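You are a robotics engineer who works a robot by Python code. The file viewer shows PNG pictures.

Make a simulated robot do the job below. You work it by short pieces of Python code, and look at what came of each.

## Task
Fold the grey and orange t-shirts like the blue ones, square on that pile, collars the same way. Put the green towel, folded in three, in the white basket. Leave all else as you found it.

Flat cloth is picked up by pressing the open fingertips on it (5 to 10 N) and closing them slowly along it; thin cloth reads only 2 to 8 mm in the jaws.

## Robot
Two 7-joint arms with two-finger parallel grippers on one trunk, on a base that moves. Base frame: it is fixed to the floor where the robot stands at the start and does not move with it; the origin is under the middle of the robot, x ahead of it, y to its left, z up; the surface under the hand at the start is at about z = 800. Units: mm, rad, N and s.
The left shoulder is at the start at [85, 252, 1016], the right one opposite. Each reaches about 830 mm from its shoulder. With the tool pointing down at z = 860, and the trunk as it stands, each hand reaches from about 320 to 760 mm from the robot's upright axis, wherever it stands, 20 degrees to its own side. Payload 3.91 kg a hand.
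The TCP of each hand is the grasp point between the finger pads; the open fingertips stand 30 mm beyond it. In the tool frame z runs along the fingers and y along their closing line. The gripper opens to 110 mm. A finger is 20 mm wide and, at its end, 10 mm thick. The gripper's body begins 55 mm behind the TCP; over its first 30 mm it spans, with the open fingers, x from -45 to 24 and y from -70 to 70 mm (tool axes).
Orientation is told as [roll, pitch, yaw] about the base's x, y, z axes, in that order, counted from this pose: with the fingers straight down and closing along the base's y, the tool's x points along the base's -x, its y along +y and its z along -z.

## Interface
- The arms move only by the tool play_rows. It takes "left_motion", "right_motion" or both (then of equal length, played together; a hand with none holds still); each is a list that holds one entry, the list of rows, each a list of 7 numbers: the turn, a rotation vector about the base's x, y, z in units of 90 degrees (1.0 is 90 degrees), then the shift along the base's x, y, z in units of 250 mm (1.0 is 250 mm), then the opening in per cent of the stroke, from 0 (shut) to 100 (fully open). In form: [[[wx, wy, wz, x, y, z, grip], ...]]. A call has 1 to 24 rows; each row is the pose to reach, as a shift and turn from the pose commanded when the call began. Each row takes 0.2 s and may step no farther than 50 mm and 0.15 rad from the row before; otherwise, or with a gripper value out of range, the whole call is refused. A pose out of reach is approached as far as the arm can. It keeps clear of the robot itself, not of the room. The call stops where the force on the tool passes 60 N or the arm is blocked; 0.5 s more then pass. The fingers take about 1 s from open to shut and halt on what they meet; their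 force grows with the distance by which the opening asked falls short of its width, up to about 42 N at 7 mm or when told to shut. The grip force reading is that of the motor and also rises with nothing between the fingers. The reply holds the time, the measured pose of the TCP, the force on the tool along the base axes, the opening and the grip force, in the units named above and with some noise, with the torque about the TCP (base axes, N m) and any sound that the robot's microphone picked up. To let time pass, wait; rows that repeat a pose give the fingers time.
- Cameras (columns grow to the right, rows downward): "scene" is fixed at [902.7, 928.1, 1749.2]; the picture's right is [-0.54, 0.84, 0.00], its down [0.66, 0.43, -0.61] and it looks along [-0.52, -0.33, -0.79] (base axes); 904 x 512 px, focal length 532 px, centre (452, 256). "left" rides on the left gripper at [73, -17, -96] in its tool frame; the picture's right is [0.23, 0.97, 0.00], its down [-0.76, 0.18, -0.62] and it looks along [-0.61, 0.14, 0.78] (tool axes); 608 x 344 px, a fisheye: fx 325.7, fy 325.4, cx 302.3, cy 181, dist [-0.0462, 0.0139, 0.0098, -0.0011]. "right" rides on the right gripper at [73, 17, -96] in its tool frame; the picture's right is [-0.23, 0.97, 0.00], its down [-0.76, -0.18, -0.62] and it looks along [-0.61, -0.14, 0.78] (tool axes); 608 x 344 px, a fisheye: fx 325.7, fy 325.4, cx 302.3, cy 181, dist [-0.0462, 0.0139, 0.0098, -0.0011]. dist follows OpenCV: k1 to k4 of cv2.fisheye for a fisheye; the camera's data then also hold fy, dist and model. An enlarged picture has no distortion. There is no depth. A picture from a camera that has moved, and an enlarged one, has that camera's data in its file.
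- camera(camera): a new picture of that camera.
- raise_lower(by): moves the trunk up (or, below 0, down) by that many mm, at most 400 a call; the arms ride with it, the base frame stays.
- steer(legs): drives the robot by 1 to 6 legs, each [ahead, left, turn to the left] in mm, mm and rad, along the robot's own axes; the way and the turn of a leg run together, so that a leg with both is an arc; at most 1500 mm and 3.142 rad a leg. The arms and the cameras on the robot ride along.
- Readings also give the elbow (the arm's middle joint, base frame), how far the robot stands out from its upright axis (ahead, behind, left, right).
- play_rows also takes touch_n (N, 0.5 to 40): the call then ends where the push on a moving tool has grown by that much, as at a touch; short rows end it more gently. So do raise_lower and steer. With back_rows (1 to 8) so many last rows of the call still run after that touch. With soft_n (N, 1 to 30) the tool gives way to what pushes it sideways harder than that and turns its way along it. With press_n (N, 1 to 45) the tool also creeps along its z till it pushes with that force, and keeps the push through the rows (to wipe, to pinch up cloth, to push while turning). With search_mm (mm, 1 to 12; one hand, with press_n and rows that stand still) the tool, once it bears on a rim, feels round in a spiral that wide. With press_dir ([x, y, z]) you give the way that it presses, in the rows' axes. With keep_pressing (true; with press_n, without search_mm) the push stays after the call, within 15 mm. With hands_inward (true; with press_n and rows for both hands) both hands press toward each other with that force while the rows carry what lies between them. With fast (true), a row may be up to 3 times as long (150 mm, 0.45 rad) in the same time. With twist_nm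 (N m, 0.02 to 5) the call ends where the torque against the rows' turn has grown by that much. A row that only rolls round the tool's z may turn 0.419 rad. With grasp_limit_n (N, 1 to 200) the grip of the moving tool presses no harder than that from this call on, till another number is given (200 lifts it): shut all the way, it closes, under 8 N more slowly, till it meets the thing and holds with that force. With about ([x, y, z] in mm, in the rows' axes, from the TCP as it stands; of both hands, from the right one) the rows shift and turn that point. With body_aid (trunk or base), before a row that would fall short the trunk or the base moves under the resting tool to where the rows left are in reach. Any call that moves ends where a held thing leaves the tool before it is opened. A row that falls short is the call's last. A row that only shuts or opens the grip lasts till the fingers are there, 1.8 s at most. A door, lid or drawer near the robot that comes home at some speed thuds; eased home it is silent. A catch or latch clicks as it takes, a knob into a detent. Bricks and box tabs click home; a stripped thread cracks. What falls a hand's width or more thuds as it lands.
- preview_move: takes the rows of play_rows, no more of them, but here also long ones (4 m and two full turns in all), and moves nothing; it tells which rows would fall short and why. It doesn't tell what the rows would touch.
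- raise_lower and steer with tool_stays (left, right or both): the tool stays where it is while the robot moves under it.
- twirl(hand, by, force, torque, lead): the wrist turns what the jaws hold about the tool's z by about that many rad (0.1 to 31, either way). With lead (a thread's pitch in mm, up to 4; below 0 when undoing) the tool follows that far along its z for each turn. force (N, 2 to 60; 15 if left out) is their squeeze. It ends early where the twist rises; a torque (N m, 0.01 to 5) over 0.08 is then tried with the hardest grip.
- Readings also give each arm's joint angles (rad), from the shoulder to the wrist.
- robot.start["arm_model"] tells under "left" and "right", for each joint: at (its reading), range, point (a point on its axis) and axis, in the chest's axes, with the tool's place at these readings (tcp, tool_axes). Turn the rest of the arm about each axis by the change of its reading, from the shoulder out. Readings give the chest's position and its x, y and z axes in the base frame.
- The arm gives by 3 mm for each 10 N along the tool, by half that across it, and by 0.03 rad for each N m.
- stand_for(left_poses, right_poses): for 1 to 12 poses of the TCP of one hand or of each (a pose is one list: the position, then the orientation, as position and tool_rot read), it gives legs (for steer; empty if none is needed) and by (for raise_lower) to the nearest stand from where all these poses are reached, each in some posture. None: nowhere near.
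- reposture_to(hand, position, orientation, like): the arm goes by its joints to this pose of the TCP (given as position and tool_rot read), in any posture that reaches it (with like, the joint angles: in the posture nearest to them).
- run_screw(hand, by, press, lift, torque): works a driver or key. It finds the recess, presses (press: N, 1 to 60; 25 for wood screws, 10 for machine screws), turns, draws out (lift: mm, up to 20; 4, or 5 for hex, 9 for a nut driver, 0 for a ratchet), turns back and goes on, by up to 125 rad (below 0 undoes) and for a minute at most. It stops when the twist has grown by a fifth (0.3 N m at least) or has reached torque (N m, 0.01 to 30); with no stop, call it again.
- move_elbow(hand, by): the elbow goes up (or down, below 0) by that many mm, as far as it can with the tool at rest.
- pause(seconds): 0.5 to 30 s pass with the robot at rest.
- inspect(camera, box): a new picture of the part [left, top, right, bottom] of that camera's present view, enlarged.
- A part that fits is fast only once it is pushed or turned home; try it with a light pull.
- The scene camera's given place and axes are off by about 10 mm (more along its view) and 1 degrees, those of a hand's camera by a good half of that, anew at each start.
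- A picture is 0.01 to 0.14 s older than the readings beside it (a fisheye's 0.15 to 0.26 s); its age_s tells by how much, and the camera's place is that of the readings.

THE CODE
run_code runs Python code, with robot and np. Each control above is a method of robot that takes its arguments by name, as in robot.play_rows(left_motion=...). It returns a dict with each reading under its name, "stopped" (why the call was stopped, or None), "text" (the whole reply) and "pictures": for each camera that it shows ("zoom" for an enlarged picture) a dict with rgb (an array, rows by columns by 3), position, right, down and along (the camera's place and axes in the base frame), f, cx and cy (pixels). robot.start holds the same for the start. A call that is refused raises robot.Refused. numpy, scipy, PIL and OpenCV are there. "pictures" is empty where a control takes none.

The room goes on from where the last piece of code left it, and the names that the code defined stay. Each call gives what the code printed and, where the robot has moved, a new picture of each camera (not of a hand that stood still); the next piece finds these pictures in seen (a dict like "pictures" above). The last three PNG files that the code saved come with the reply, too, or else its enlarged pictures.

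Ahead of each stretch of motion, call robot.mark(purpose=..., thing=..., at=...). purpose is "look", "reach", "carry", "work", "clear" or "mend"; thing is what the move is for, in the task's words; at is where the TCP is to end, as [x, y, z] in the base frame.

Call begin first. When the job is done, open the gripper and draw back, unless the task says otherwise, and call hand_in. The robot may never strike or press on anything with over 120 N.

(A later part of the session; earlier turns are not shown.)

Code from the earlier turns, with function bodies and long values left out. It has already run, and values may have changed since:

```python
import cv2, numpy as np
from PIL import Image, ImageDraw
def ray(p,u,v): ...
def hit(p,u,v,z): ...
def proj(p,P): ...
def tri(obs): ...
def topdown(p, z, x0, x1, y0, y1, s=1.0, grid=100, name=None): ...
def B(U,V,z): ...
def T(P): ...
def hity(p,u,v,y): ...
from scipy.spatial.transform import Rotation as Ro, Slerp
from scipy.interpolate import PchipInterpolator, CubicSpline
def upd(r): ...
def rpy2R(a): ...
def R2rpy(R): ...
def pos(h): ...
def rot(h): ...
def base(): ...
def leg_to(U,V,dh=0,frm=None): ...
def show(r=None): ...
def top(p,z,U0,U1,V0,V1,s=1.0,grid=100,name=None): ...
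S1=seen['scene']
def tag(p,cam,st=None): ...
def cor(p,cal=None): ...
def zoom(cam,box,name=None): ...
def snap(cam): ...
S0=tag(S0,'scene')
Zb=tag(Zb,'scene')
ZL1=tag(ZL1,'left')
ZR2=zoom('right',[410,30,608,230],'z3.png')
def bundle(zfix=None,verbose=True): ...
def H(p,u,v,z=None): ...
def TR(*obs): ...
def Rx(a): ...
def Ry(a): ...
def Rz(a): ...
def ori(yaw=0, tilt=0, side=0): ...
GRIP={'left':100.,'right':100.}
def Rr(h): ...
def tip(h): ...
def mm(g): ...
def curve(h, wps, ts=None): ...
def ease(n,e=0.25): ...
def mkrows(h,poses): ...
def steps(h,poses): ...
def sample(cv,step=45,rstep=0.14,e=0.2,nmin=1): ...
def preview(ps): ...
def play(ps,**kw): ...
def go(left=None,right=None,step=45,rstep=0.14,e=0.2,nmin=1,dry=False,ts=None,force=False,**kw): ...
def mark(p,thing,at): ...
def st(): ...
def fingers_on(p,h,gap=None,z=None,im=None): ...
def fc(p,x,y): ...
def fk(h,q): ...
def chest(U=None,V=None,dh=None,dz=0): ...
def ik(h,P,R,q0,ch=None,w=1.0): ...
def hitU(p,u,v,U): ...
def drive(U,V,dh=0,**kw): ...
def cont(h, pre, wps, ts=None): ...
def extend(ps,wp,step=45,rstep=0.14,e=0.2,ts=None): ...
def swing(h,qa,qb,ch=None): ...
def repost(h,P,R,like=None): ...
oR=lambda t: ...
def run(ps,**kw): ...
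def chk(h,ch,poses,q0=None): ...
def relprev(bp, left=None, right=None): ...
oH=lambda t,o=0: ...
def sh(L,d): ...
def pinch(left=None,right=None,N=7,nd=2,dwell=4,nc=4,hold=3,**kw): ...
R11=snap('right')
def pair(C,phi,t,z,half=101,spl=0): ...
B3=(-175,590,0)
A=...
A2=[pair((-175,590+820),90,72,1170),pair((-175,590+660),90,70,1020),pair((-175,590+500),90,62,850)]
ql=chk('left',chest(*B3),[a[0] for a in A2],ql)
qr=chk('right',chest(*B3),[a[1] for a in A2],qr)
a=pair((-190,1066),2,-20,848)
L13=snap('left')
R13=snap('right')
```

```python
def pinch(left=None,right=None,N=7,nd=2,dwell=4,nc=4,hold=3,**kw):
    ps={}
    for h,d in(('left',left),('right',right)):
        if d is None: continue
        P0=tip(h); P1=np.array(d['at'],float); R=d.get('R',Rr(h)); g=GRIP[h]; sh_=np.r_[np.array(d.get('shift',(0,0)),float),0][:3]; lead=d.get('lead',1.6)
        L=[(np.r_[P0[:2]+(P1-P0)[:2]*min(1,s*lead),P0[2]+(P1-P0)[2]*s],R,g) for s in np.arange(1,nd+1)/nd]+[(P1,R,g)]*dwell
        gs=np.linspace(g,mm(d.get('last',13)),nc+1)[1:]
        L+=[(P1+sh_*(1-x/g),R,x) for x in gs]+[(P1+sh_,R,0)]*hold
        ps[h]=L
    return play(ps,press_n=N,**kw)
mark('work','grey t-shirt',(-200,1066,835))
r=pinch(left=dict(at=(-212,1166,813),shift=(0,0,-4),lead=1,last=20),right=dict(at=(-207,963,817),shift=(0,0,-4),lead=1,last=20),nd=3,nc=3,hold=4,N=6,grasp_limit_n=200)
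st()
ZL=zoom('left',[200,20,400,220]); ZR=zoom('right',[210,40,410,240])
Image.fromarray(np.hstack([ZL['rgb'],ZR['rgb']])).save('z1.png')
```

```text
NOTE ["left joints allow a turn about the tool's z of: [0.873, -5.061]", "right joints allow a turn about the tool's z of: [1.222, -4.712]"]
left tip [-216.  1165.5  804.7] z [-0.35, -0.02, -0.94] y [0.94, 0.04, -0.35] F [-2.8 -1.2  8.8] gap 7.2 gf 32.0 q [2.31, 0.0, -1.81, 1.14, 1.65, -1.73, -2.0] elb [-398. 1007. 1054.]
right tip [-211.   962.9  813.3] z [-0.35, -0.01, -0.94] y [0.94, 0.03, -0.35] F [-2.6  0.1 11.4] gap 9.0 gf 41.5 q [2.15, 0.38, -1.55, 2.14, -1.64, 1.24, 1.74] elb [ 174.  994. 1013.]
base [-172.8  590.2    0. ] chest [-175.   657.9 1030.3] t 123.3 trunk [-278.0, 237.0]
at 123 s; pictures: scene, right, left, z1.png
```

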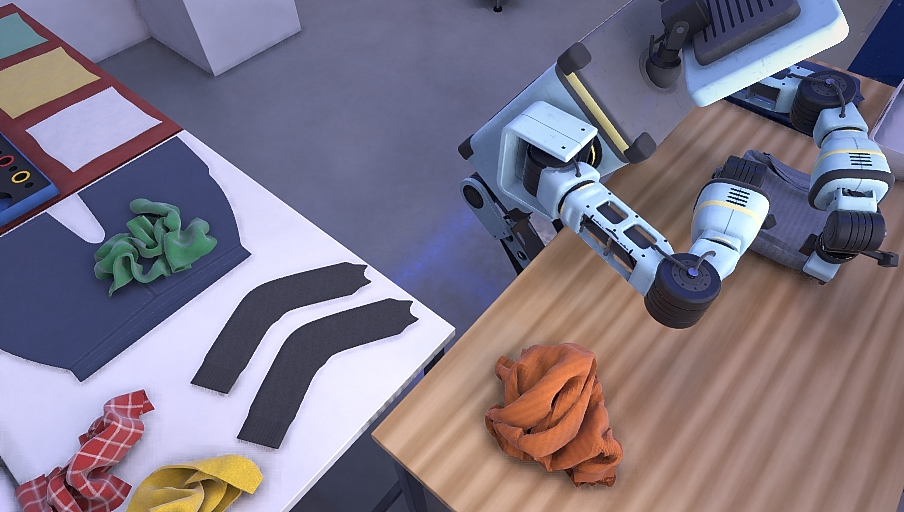

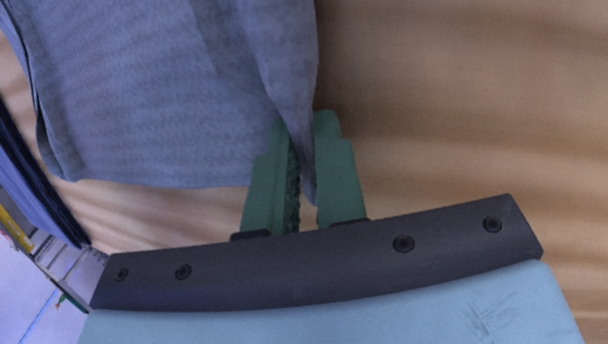

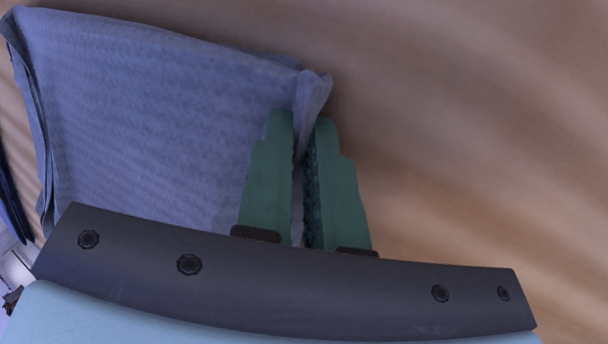

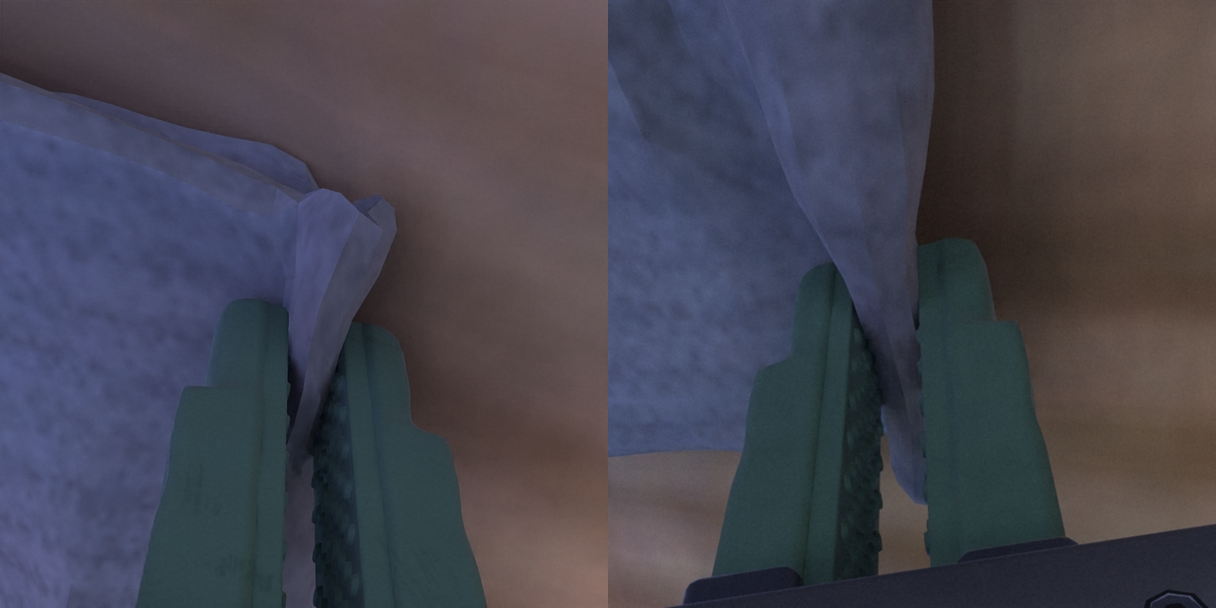

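```python
def pairpath(keys,ts=None,dzr=4,grip=0):
    # keys: (U,V,phi,t,z,half); blends out the present small offsets of each hand
    K=np.array(keys,float)
    if ts is None:
        ts=np.r_[0,np.cumsum([max(np.linalg.norm((K[i+1]-K[i])[[0,1,4]])+1.0*abs(K[i+1,2]-K[i,2]),5.8*np.hypot(K[i+1,2]-K[i,2],K[i+1,3]-K[i,3]),5) for i in range(len(K)-1)])]
    ts=np.array(ts,float)/ts[-1]; f=PchipInterpolator(ts,K,axis=0); out={}
    for i,h in enumerate(('left','right')):
        def raw(s,i=i):
            k=f(s); P,R=pair(k[:2],k[2],k[3],k[4],k[5])[i]; return P+[0,0,dzr*i],R
        P0,R0_=raw(0); dP=tip(h)-P0; dw=Ro.from_matrix(Rr(h)@R0_.T).as_rotvec()
        def c(s,raw=raw,dP=dP,dw=dw):
            P,R=raw(s); w=max(0,1-s*2.5); return P+dP*w,Ro.from_rotvec(dw*w).as_matrix()@R,grip
        out[h]=c
    return out
mark('carry','grey t-shirt',(-180,1210,1195))
cv=pairpath([(-213,1064,1.5,-20,807,101),(-228,1070,8,-10,870,101),(-240,1105,35,5,960,101),(-215,1165,72,25,1060,101),(-178,1235,90,52,1178,101)])
r=go(**cv,step=36,rstep=0.11)
st()
Z2=zoom('scene',[640,60,904,330],'z2.png')
```

```text
NOTE ["left joints allow a turn about the tool's z of: [1.571, -4.538]", "right joints allow a turn about the tool's z of: [2.443, -3.665]"]
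NOTE ["left joints allow a turn about the tool's z of: [2.443, -3.84]", "right joints allow a turn about the tool's z of: [3.84, -2.443]"]
left tip [-279.5 1235.1 1178.2] z [-0.0, 0.79, -0.61] y [-0.0, 0.61, 0.79] F [-0.3 -0.3 -0.1] gap 6.5 gf 28.1 q [2.72, 0.42, -1.4, 1.52, 1.23, -1.57, -0.5] elb [-534.  946. 1184.]
right tip [ -76.6 1235.1 1182.8] z [0.0, 0.79, -0.61] y [-0.0, 0.61, 0.79] F [-0.4 -0.  -1.1] gap 7.9 gf 36.4 q [2.71, 0.39, -1.38, 1.48, -1.92, 1.58, -0.51] elb [ 177.  946. 1185.]
base [-172.7  590.1   -0.1] chest [-174.7  659.4 1028.6] t 130.2 trunk [-278.0, 237.0]
at 130 s; pictures: scene, right, left, z2.png
```

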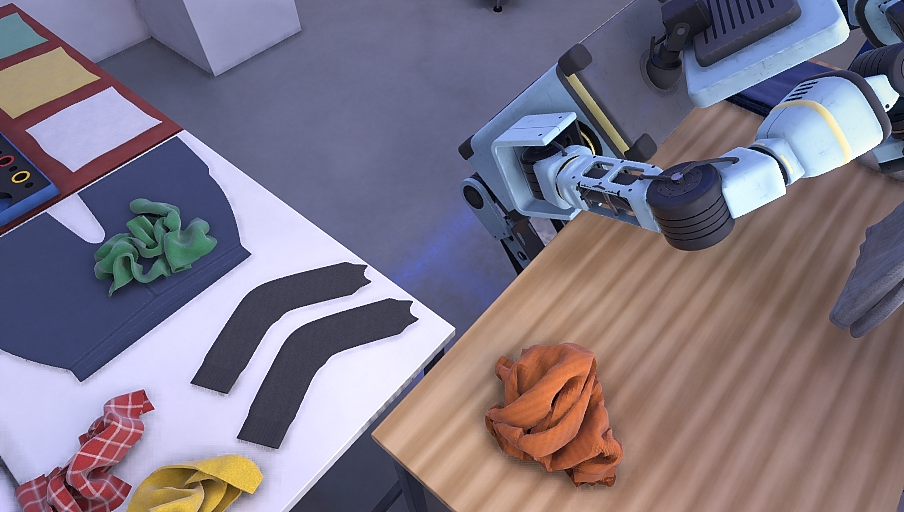

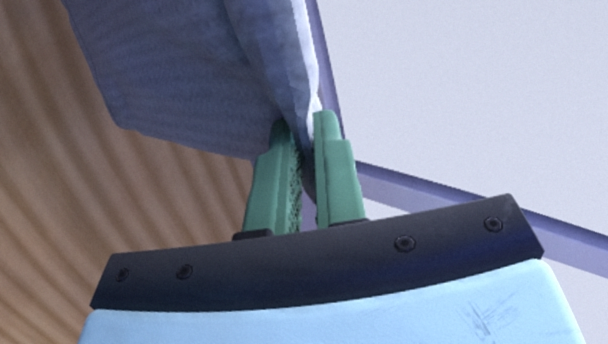

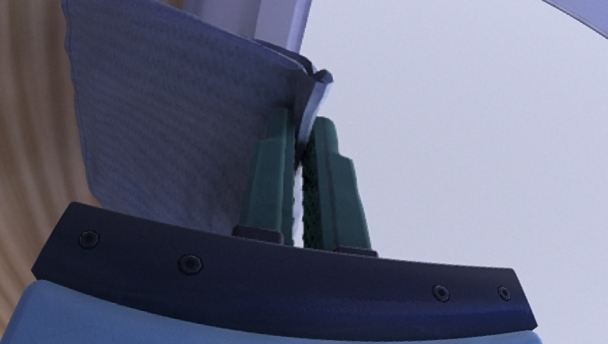

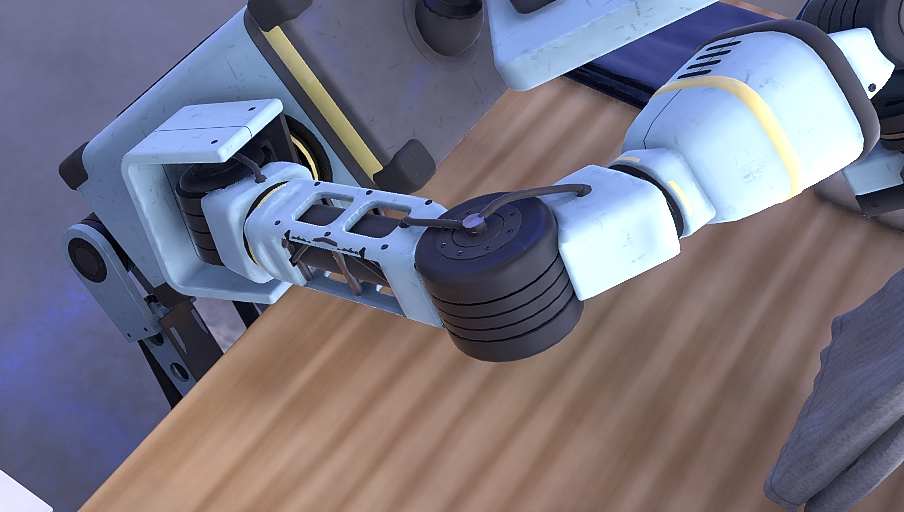

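```python
Z2=zoom('scene',[780,190,904,350],'z2.png')
L14=snap('left'); R14=snap('right')
ZL=zoom('left',[20,0,340,300]); ZR=zoom('right',[30,0,340,200])
Image.fromarray(np.hstack([ZL['rgb'],ZR['rgb']])).save('z1.png')
S=snap('scene')
print('hem right corner',TR((S,831,320),(R14,114,124)))
print('shoulder right by U',hitU(S,855,337,-52), hitU(S,831,320,-45))
```

```text
hem right corner (array([ -49.2, 1221.8,  878.7]), array([3.1, 3.1]))
shoulder right by U [ -52.  1272.4  867.2] [ -45.  1223.9  883.5]
at 132 s; pictures: z2.png, z1.png
```

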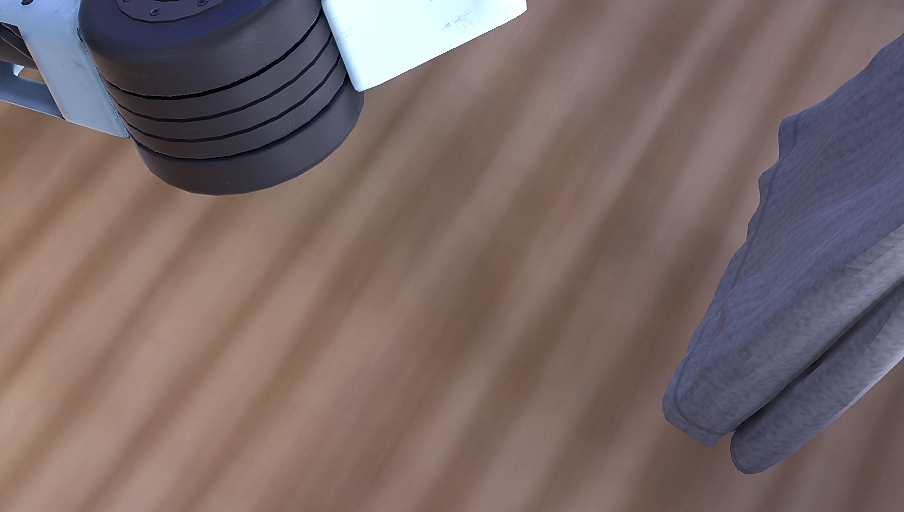

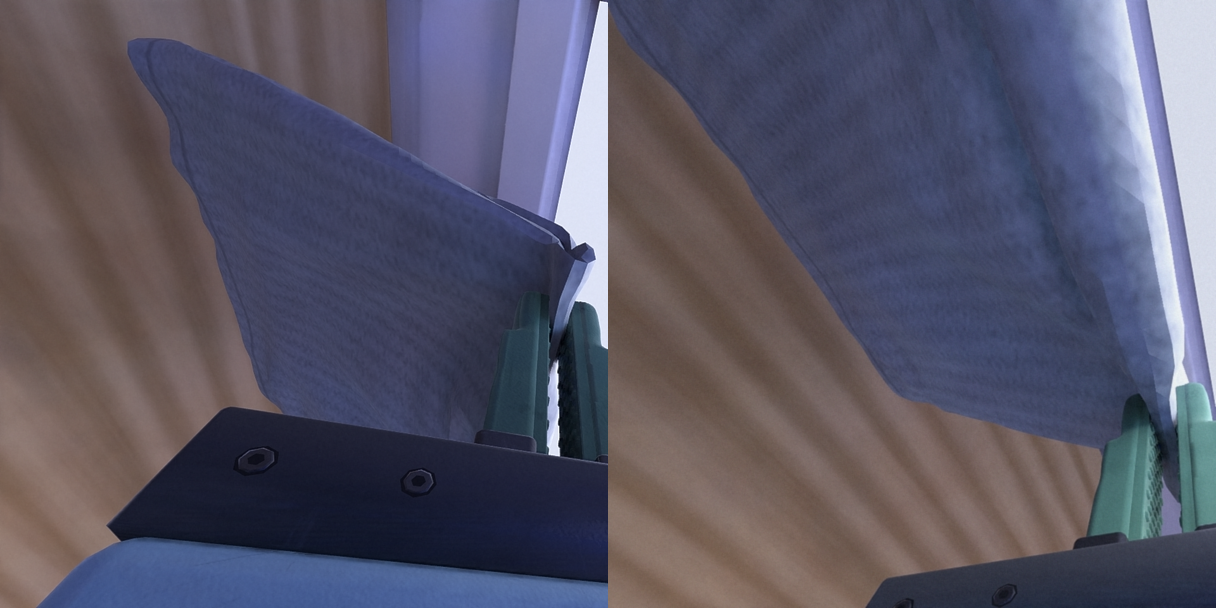

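```python
print('colR top',TR((Zb,761,446),(ZR2,577,332)))
print('shR top',TR((Zb,660,463),(ZR2,532,314),(ZL1,33,460)))
print('foldR top',TR((Zb,82,246),(ZL1,127,216)))
print('foldR low',TR((Zb,52,264),(ZL1,130,197)))
print('foldL top',TR((Zb,262,37),(ZL1,386,287)))
a=top(cor(Zb),830,-1050,-600,680,1160,1.3,grid=50)
b=top(cor(ZL1),830,-1050,-600,680,1160,1.3,grid=50)
c=top(cor(R11),830,-1050,-600,680,1160,1.3,grid=50)
Image.fromarray(np.hstack([a,b,c])).save('t1.png')
```

```text
colR top (array([-734.6, 1089.7,  824.5]), array([0.3, 0.3]))
shR top (array([-675.1, 1055.4,  834.5]), array([3.6, 1.6, 2.8]))
foldR top (array([-666.7,  739.6,  827.4]), array([0.6, 0.6]))
foldR low (array([-668.8,  728. ,  808.8]), array([0.8, 0.8]))
foldL top (array([-928.1,  735.3,  834.8]), array([0.1, 0.1]))
at 132 s; pictures: t1.png
```

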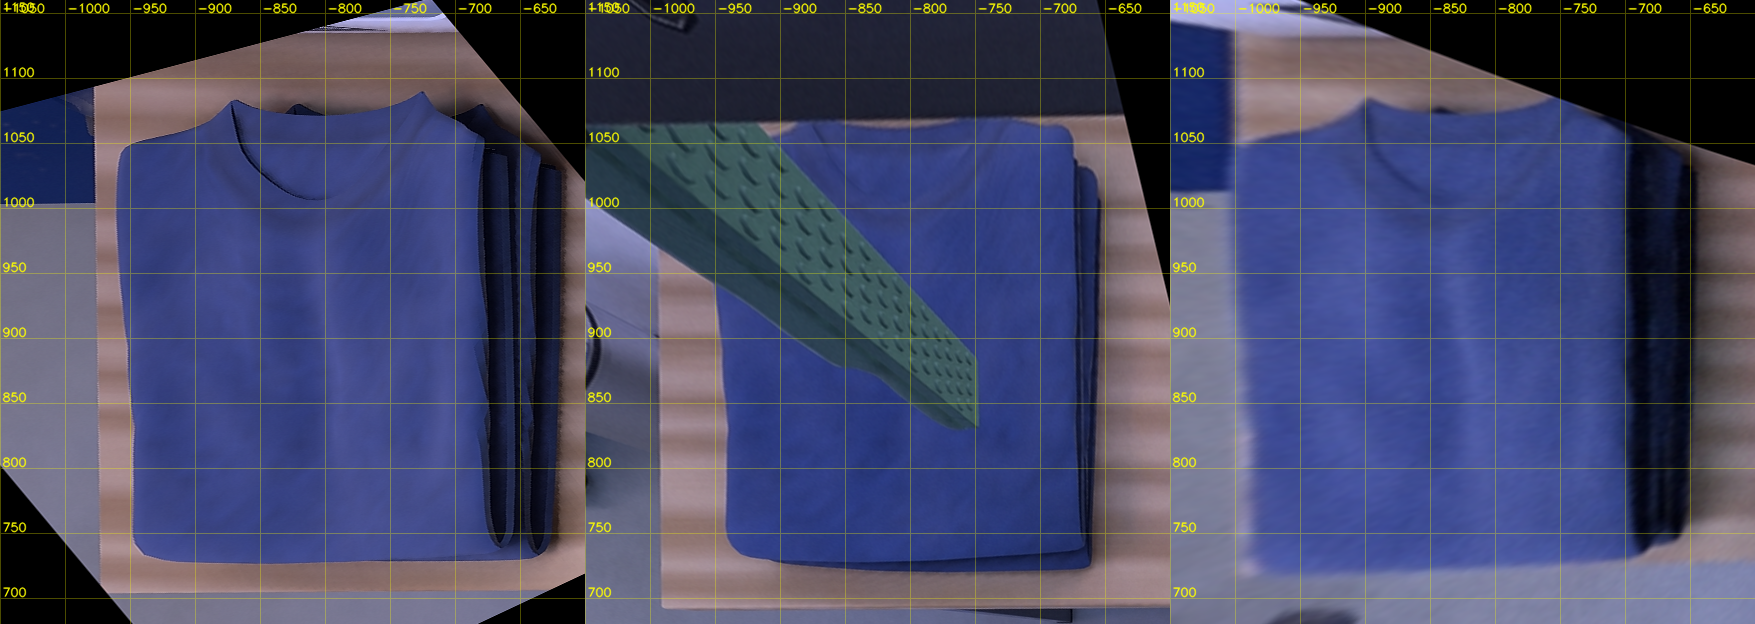

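```python
mark('carry','grey t-shirt',(-809,728,866))
r=go(**pairpath([(-178,1235,90,52,1178,101),(-174,1235,90,58,1208,101)]),step=20)
r=drive(-809,240,0); st()
Z2=zoom('scene',[660,0,904,200],'z2.png')
```

```text
NOTE ["left joints allow a turn about the tool's z of: [2.443, -3.84]", "right joints allow a turn about the tool's z of: [4.014, -2.443]"]
left tip [-900.3  885.9 1207.8] z [-0.0, 0.85, -0.53] y [-0.0, 0.53, 0.85] F [ 0.1 -0.2 -0.2] gap 6.5 gf 28.7 q [2.71, 0.41, -1.34, 1.52, 1.13, -1.58, -0.51] elb [-1156.   598.  1184.]
right tip [-698.5  885.7 1211.6] z [0.0, 0.85, -0.53] y [0.01, 0.53, 0.85] F [-0.5 -0.1 -1.1] gap 7.9 gf 36.7 q [2.72, 0.4, -1.35, 1.5, -2.0, 1.57, -0.51] elb [-446.  594. 1188.]
base [-800.3  241.4   -0.3] chest [-800.2  310.6 1029.2] t 139.4 trunk [-278.0, 237.0]
at 140 s; pictures: scene, right, left, z2.png
```

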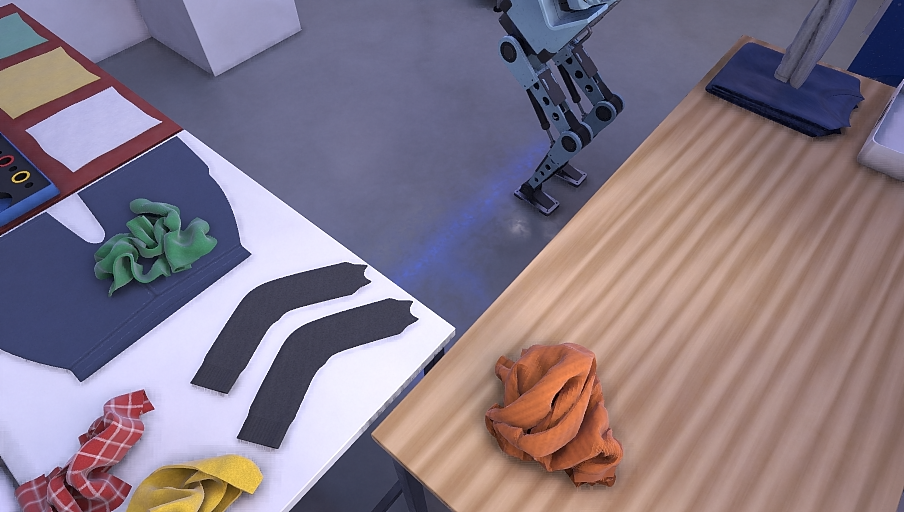

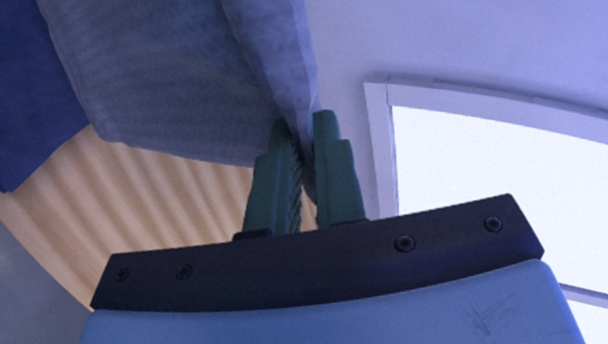

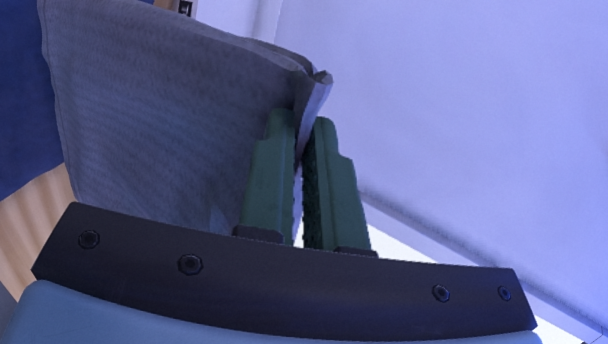

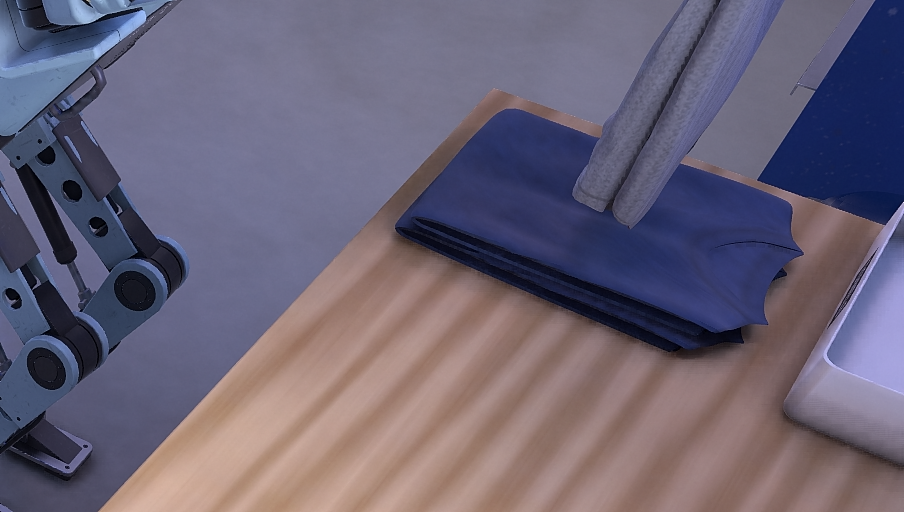

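```python
print(hitU(Z2,575,197,-668),hitU(Z2,602,211,-668),hitU(Z2,629,227,-675))
r=go(**pairpath([(-799.5,886,90,58,1208,101),(-806,1000,90,66,1203,101),(-809,1066,90,68,1180,101),(-809,1068,90,68,1145,101)]),step=30)
st()
Z2=zoom('scene',[780,20,904,160],'z2.png')
```

```text
[-668.   875.8  913.9] [-668.   904.4  910.4] [-675.   933.2  901. ]
NOTE ["left joints allow a turn about the tool's z of: [2.443, -4.363]", "right joints allow a turn about the tool's z of: [4.014, -2.443]"]
left tip [-910.7 1067.4 1144.6] z [0.0, 0.93, -0.37] y [0.0, 0.37, 0.93] F [ 0.2 -0.1 -0.1] gap 6.5 gf 28.6 q [2.48, 0.23, -1.44, 0.98, 0.85, -1.06, -0.68] elb [-1099.   642.  1122.]
right tip [-707.6 1067.6 1150.3] z [-0.0, 0.93, -0.38] y [0.0, 0.38, 0.93] F [-0.3 -0.  -0.9] gap 7.9 gf 36.2 q [2.51, 0.17, -1.46, 0.92, -2.27, 1.05, -0.68] elb [-522.  639. 1129.]
base [-800.5  241.3   -0.3] chest [-800.9  309.7 1029.7] t 143.8 trunk [-278.0, 237.0]
at 144 s; pictures: scene, right, left, z2.png
```

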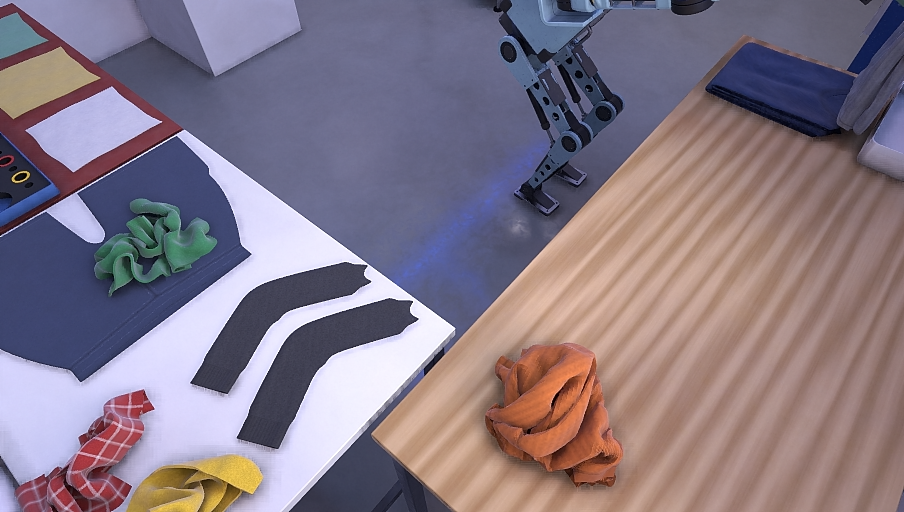

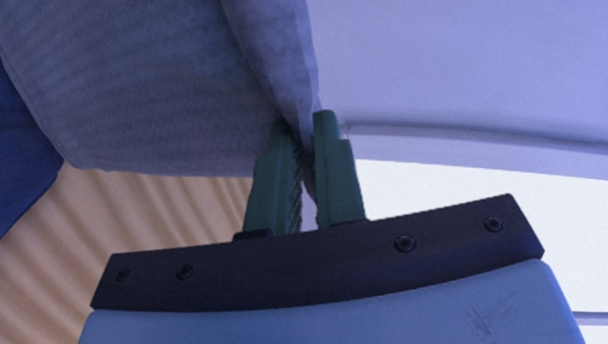

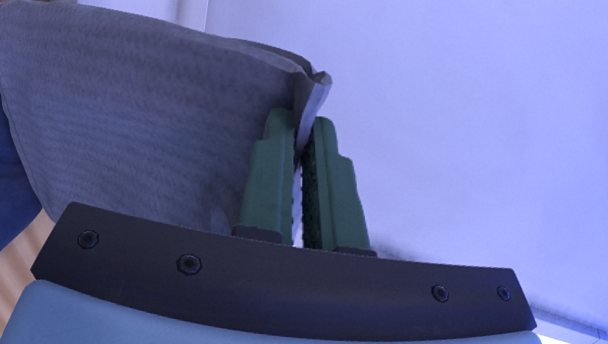

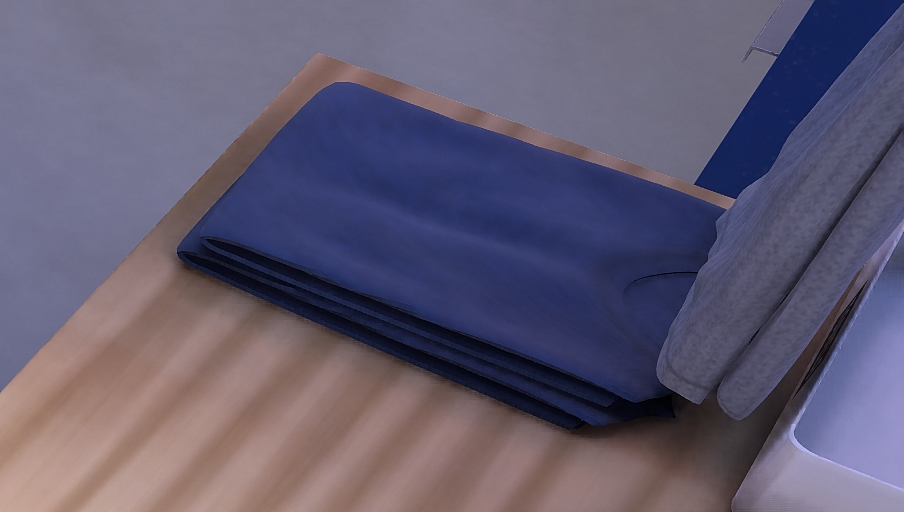

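```python
cv=pairpath([(-809,1068,90,68,1145,101),(-809,1060,90,68,1130,101),(-809,1038,90,68,1118,101),(-809,1008,90,68,1097,101),(-809,938,90,67,1034,101),(-809,850,90,66,950,101),(-809,790,90,65,890,101),(-809,757,90,64,860,101)])
r=go(**cv,step=26)
st()
Z2=zoom('scene',[690,20,890,150],'z2.png')
```

```text
NOTE ["left joints allow a turn about the tool's z of: [4.014, -4.363]", "right joints allow a turn about the tool's z of: [2.793, -4.014]"]
left tip [-909.9  757.   859.9] z [-0.0, 0.9, -0.44] y [-0.0, 0.44, 0.9] F [-0.2  0.1  0.3] gap 6.5 gf 29.0 q [2.11, 0.58, -1.75, 2.43, 0.29, -1.79, 0.22] elb [-1210.   621.   992.]
right tip [-708.4  757.2  863.4] z [0.01, 0.9, -0.44] y [-0.01, 0.44, 0.9] F [-0.6  0.5 -0.6] gap 7.9 gf 36.5 q [2.33, 0.46, -1.93, 2.4, -2.72, 1.75, 0.42] elb [-425.  634. 1053.]
base [-800.4  241.3   -0.3] chest [-800.8  310.  1029.1] t 149.8 trunk [-278.0, 237.0]
at 150 s; pictures: scene, right, left, z2.png
```

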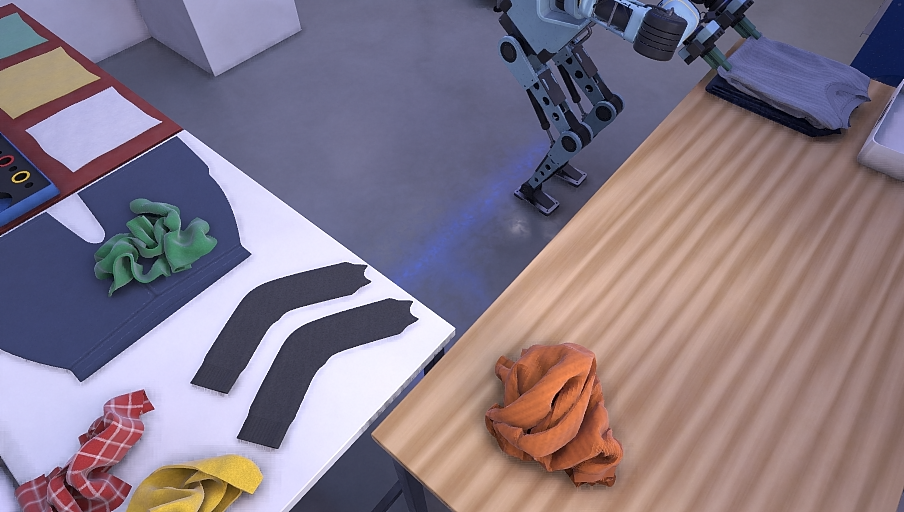

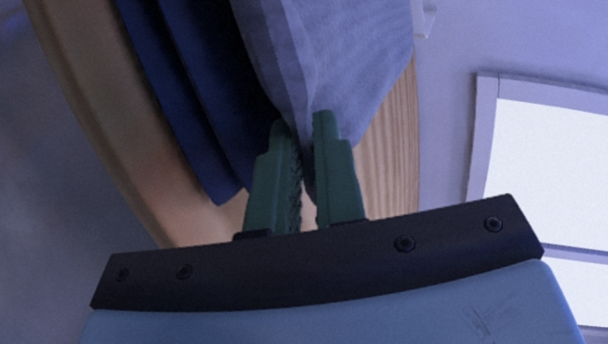

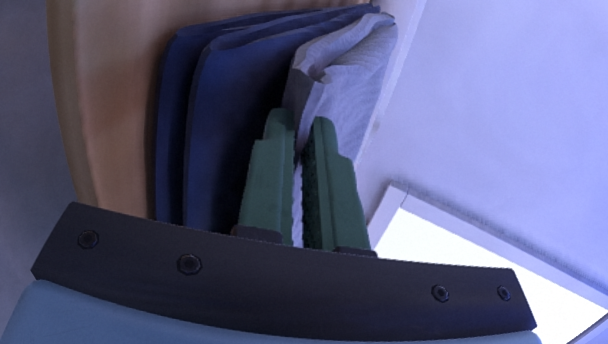

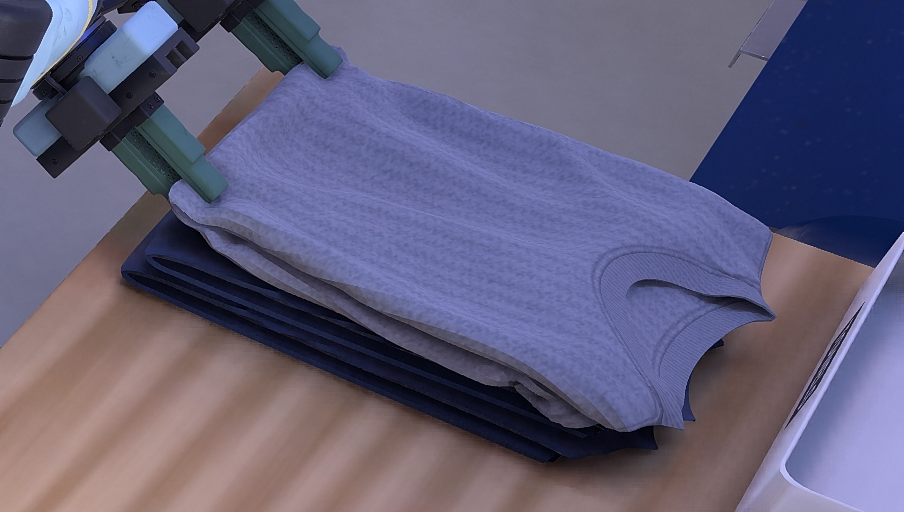

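```python
def pairposes(keys,dzr=4):
    out={'left':[],'right':[]}
    for k in keys:
        a=pair(k[:2],k[2],k[3],k[4],k[5])
        out['left'].append((a[0][0],a[0][1],k[6])); out['right'].append((a[1][0]+[0,0,dzr],a[1][1],k[6]))
    return out
mark('clear','grey t-shirt',(-809,720,990))
ps=pairposes([(-809,753,90,63,854,101,0),(-809,752,90,63,856,101,mm(18)),(-809,748,90,62,858,101,mm(26)),(-809,736,90,59,858,101,mm(28)),(-809,720,90,54,859,101,mm(28)),(-809,710,90,49,868,103,mm(28)),(-809,708,90,43,895,110,mm(30)),(-809,712,90,36,930,122,mm(35)),(-809,720,90,29,965,138,mm(40)),(-809,725,90,23,990,150,mm(45))])
r=run(ps); st()
Z2=zoom('scene',[690,20,890,150],'z2.png')
top(cor(Z2),855,-1050,-600,680,1160,1.6,grid=50,name='t1.png')
```

```text
NOTE ["left joints allow a turn about the tool's z of: [2.793, -3.142]", "right joints allow a turn about the tool's z of: [3.142, -2.793]"]
left tip [-959.   725.4  991.1] z [0.01, 0.39, -0.92] y [0.01, 0.92, 0.39] F [-0.2 -0.3  0.4] gap 44.6 gf 0.2 q [2.48, 0.72, -1.32, 2.1, 1.6, -1.76, -0.2] elb [-1251.   582.  1104.]
right tip [-659.1  725.4  993.6] z [-0.0, 0.39, -0.92] y [0.0, 0.92, 0.39] F [-0.2 -0.2 -0.2] gap 45.4 gf 0.1 q [2.59, 0.68, -1.45, 2.07, -1.5, 1.68, -0.17] elb [-363.  578. 1132.]
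base [-800.5  241.3   -0.3] chest [-800.8  310.  1029.1] t 152.8 trunk [-278.0, 237.0]
at 153 s; pictures: scene, right, left, z2.png, t1.png
```

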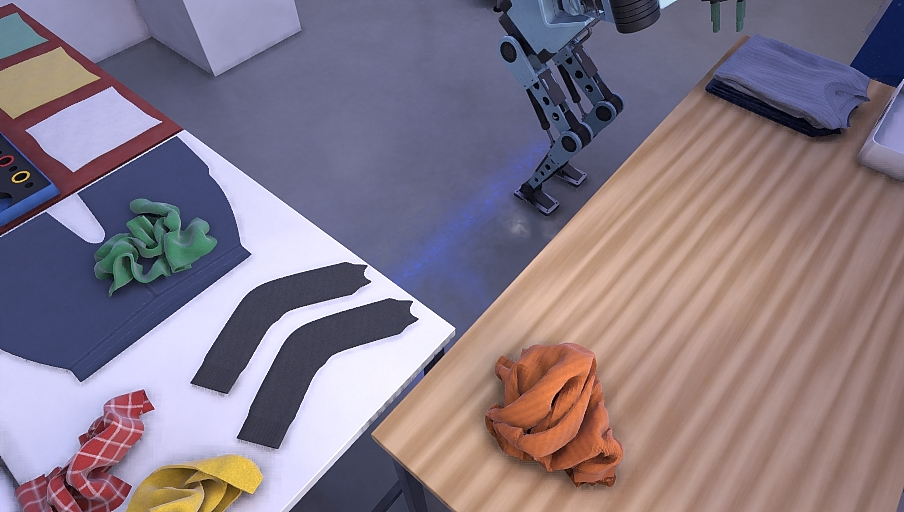

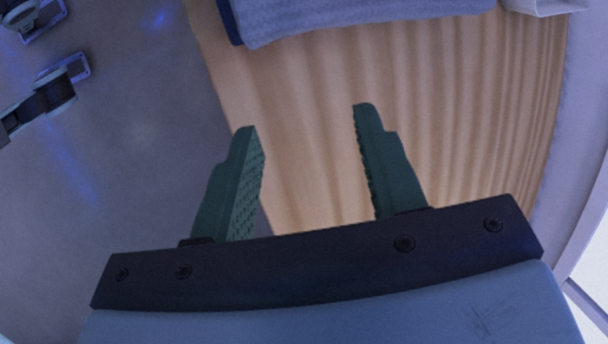

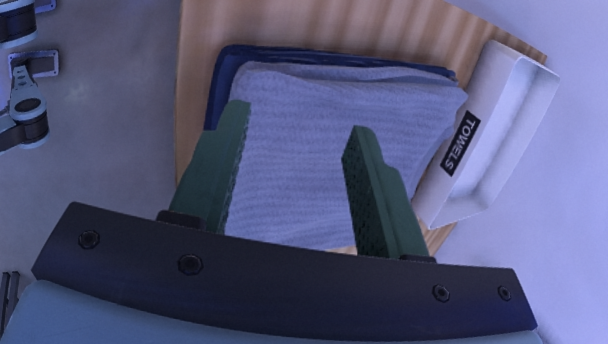

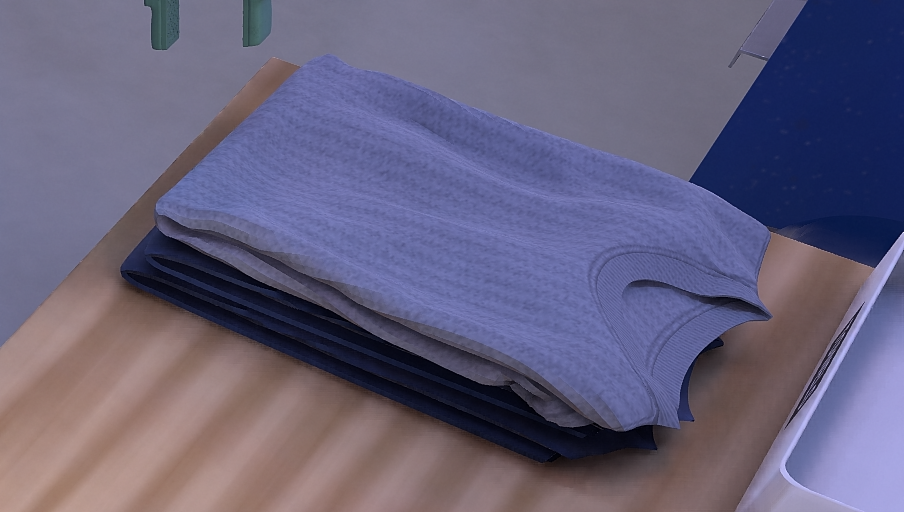

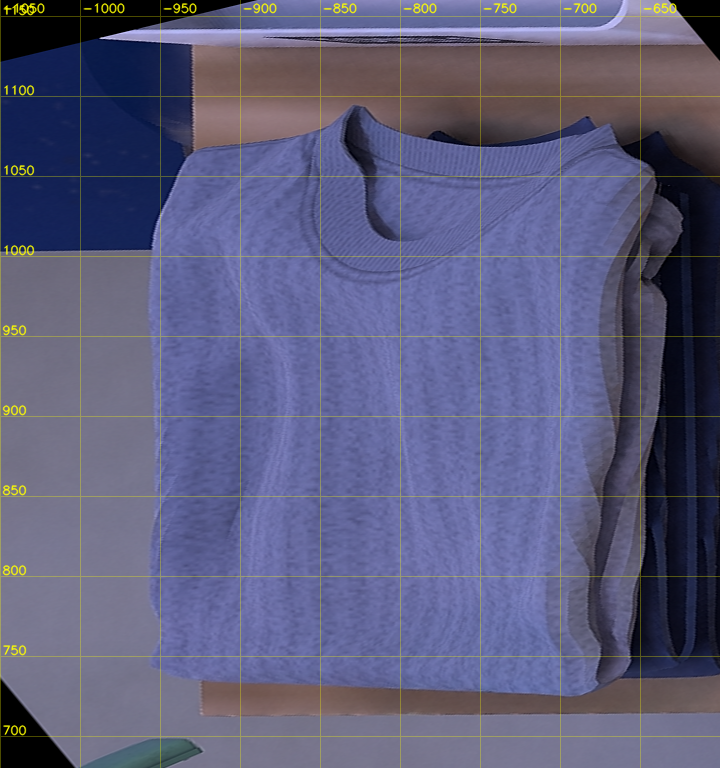

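```python
Zg2=Z2
L15=snap('left'); ZL15=zoom('left',[180,20,480,280],'z1.png'); ZLb=zoom('left',[400,20,580,250],'z2.png')
top(cor(ZL15),858,-1050,-600,680,1160,1.6,grid=50,name='t1.png')
print('fold right corner',TR((Zg2,157,206),(L15,243,63)))
print('collar right tip',TR((Zg2,680,428),(L15,468,96)))
```

```text
fold right corner (array([-888.9,  729. ,  747.2]), array([42.6, 42.6]))
collar right tip (array([-887. , 1116.3,  766.4]), array([45., 45.]))
at 153 s; pictures: z1.png, z2.png, t1.png
```

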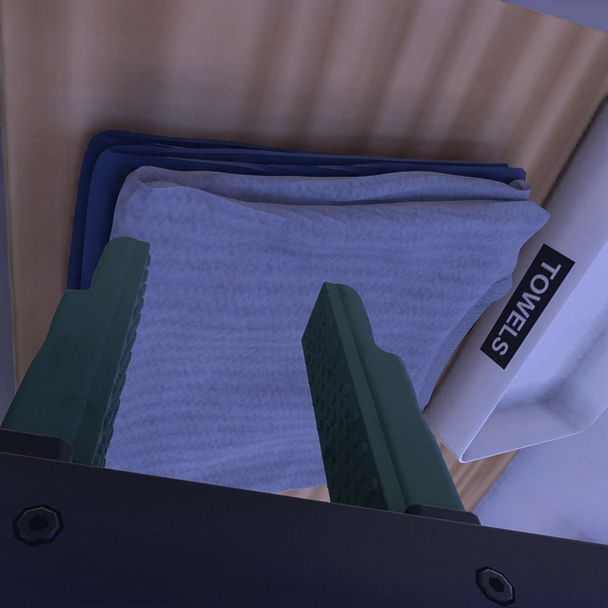

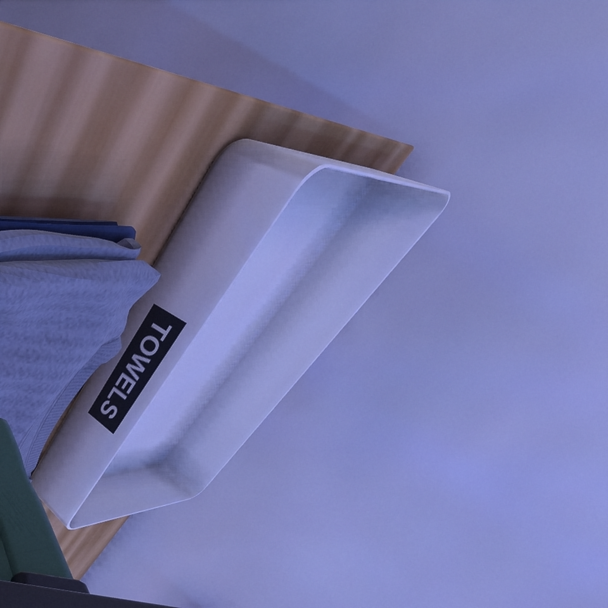

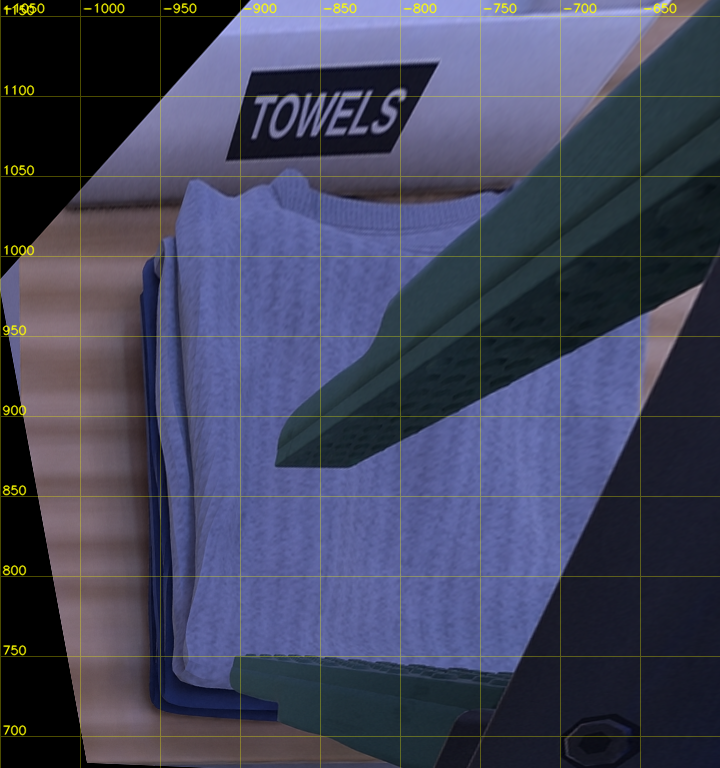

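```python
def enh(im,g=0.75,sharp=1.0):
    a=im.astype(np.float32); lab=cv2.cvtColor(im,cv2.COLOR_RGB2LAB); cl=cv2.createCLAHE(3.0,(6,6)); lab[...,0]=cl.apply(lab[...,0]); return cv2.cvtColor(lab,cv2.COLOR_LAB2RGB)
Zo1=zoom('scene',[480,335,570,420]); Zo2=zoom('scene',[480,400,570,485]); Zo3=zoom('scene',[545,410,635,495])
for i,z in enumerate((Zo1,Zo2,Zo3)): Image.fromarray(enh(z['rgb'])).save(f'z{i+1}.png')
```

```text
at 153 s; pictures: z1.png, z2.png, z3.png
```

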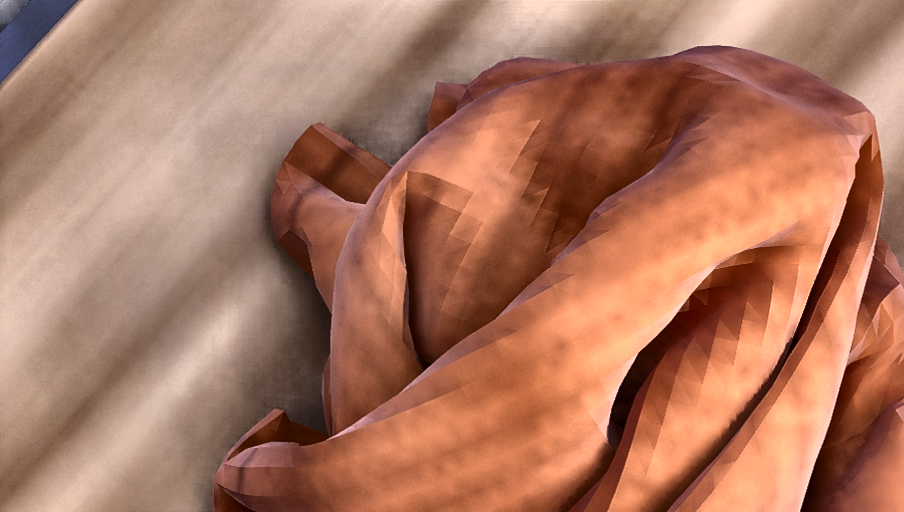

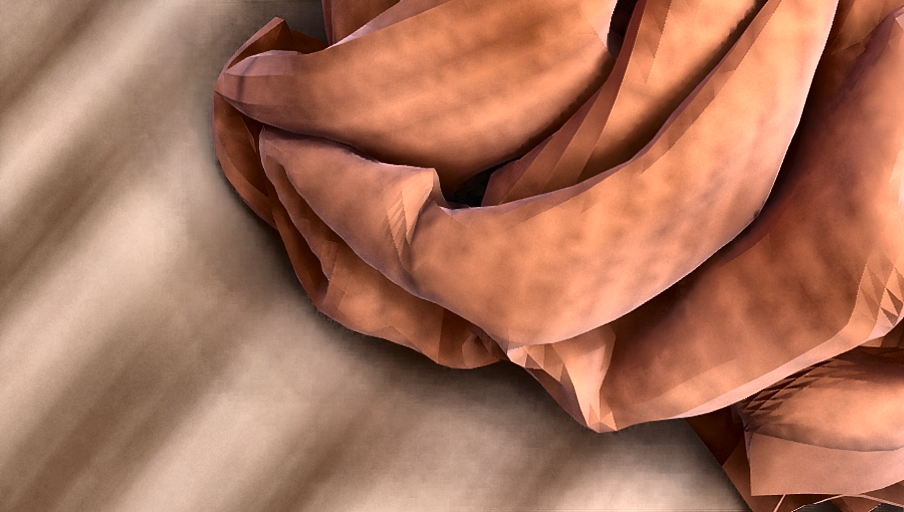

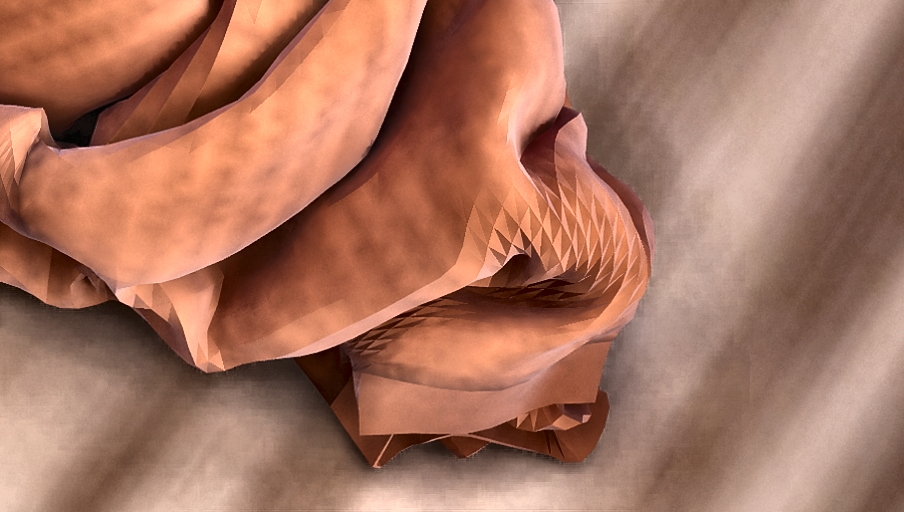

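```python
mark('reach','orange t-shirt',(380,850,1020))
r=drive(50,430,-25); st()
L16=snap('left'); R16=snap('right')
```

```text
left tip [123.2 930.6 990.7] z [0.17, 0.35, -0.92] y [0.4, 0.83, 0.39] F [-0.3  0.1  0.6] gap 44.6 gf 0.1 q [2.48, 0.72, -1.32, 2.11, 1.6, -1.76, -0.2] elb [-201.  926. 1104.]
right tip [395.5 804.3 993.3] z [0.16, 0.35, -0.92] y [0.39, 0.83, 0.39] F [-0.3 -0.2 -0.1] gap 45.4 gf 0.0 q [2.59, 0.68, -1.45, 2.07, -1.5, 1.68, -0.17] elb [ 601.  546. 1132.]
base [ 62.4 428.6 -25.1] chest [  91.2  487.9 1029. ] t 160.1 trunk [-278.0, 237.0]
at 160 s; pictures: scene, right, left
```

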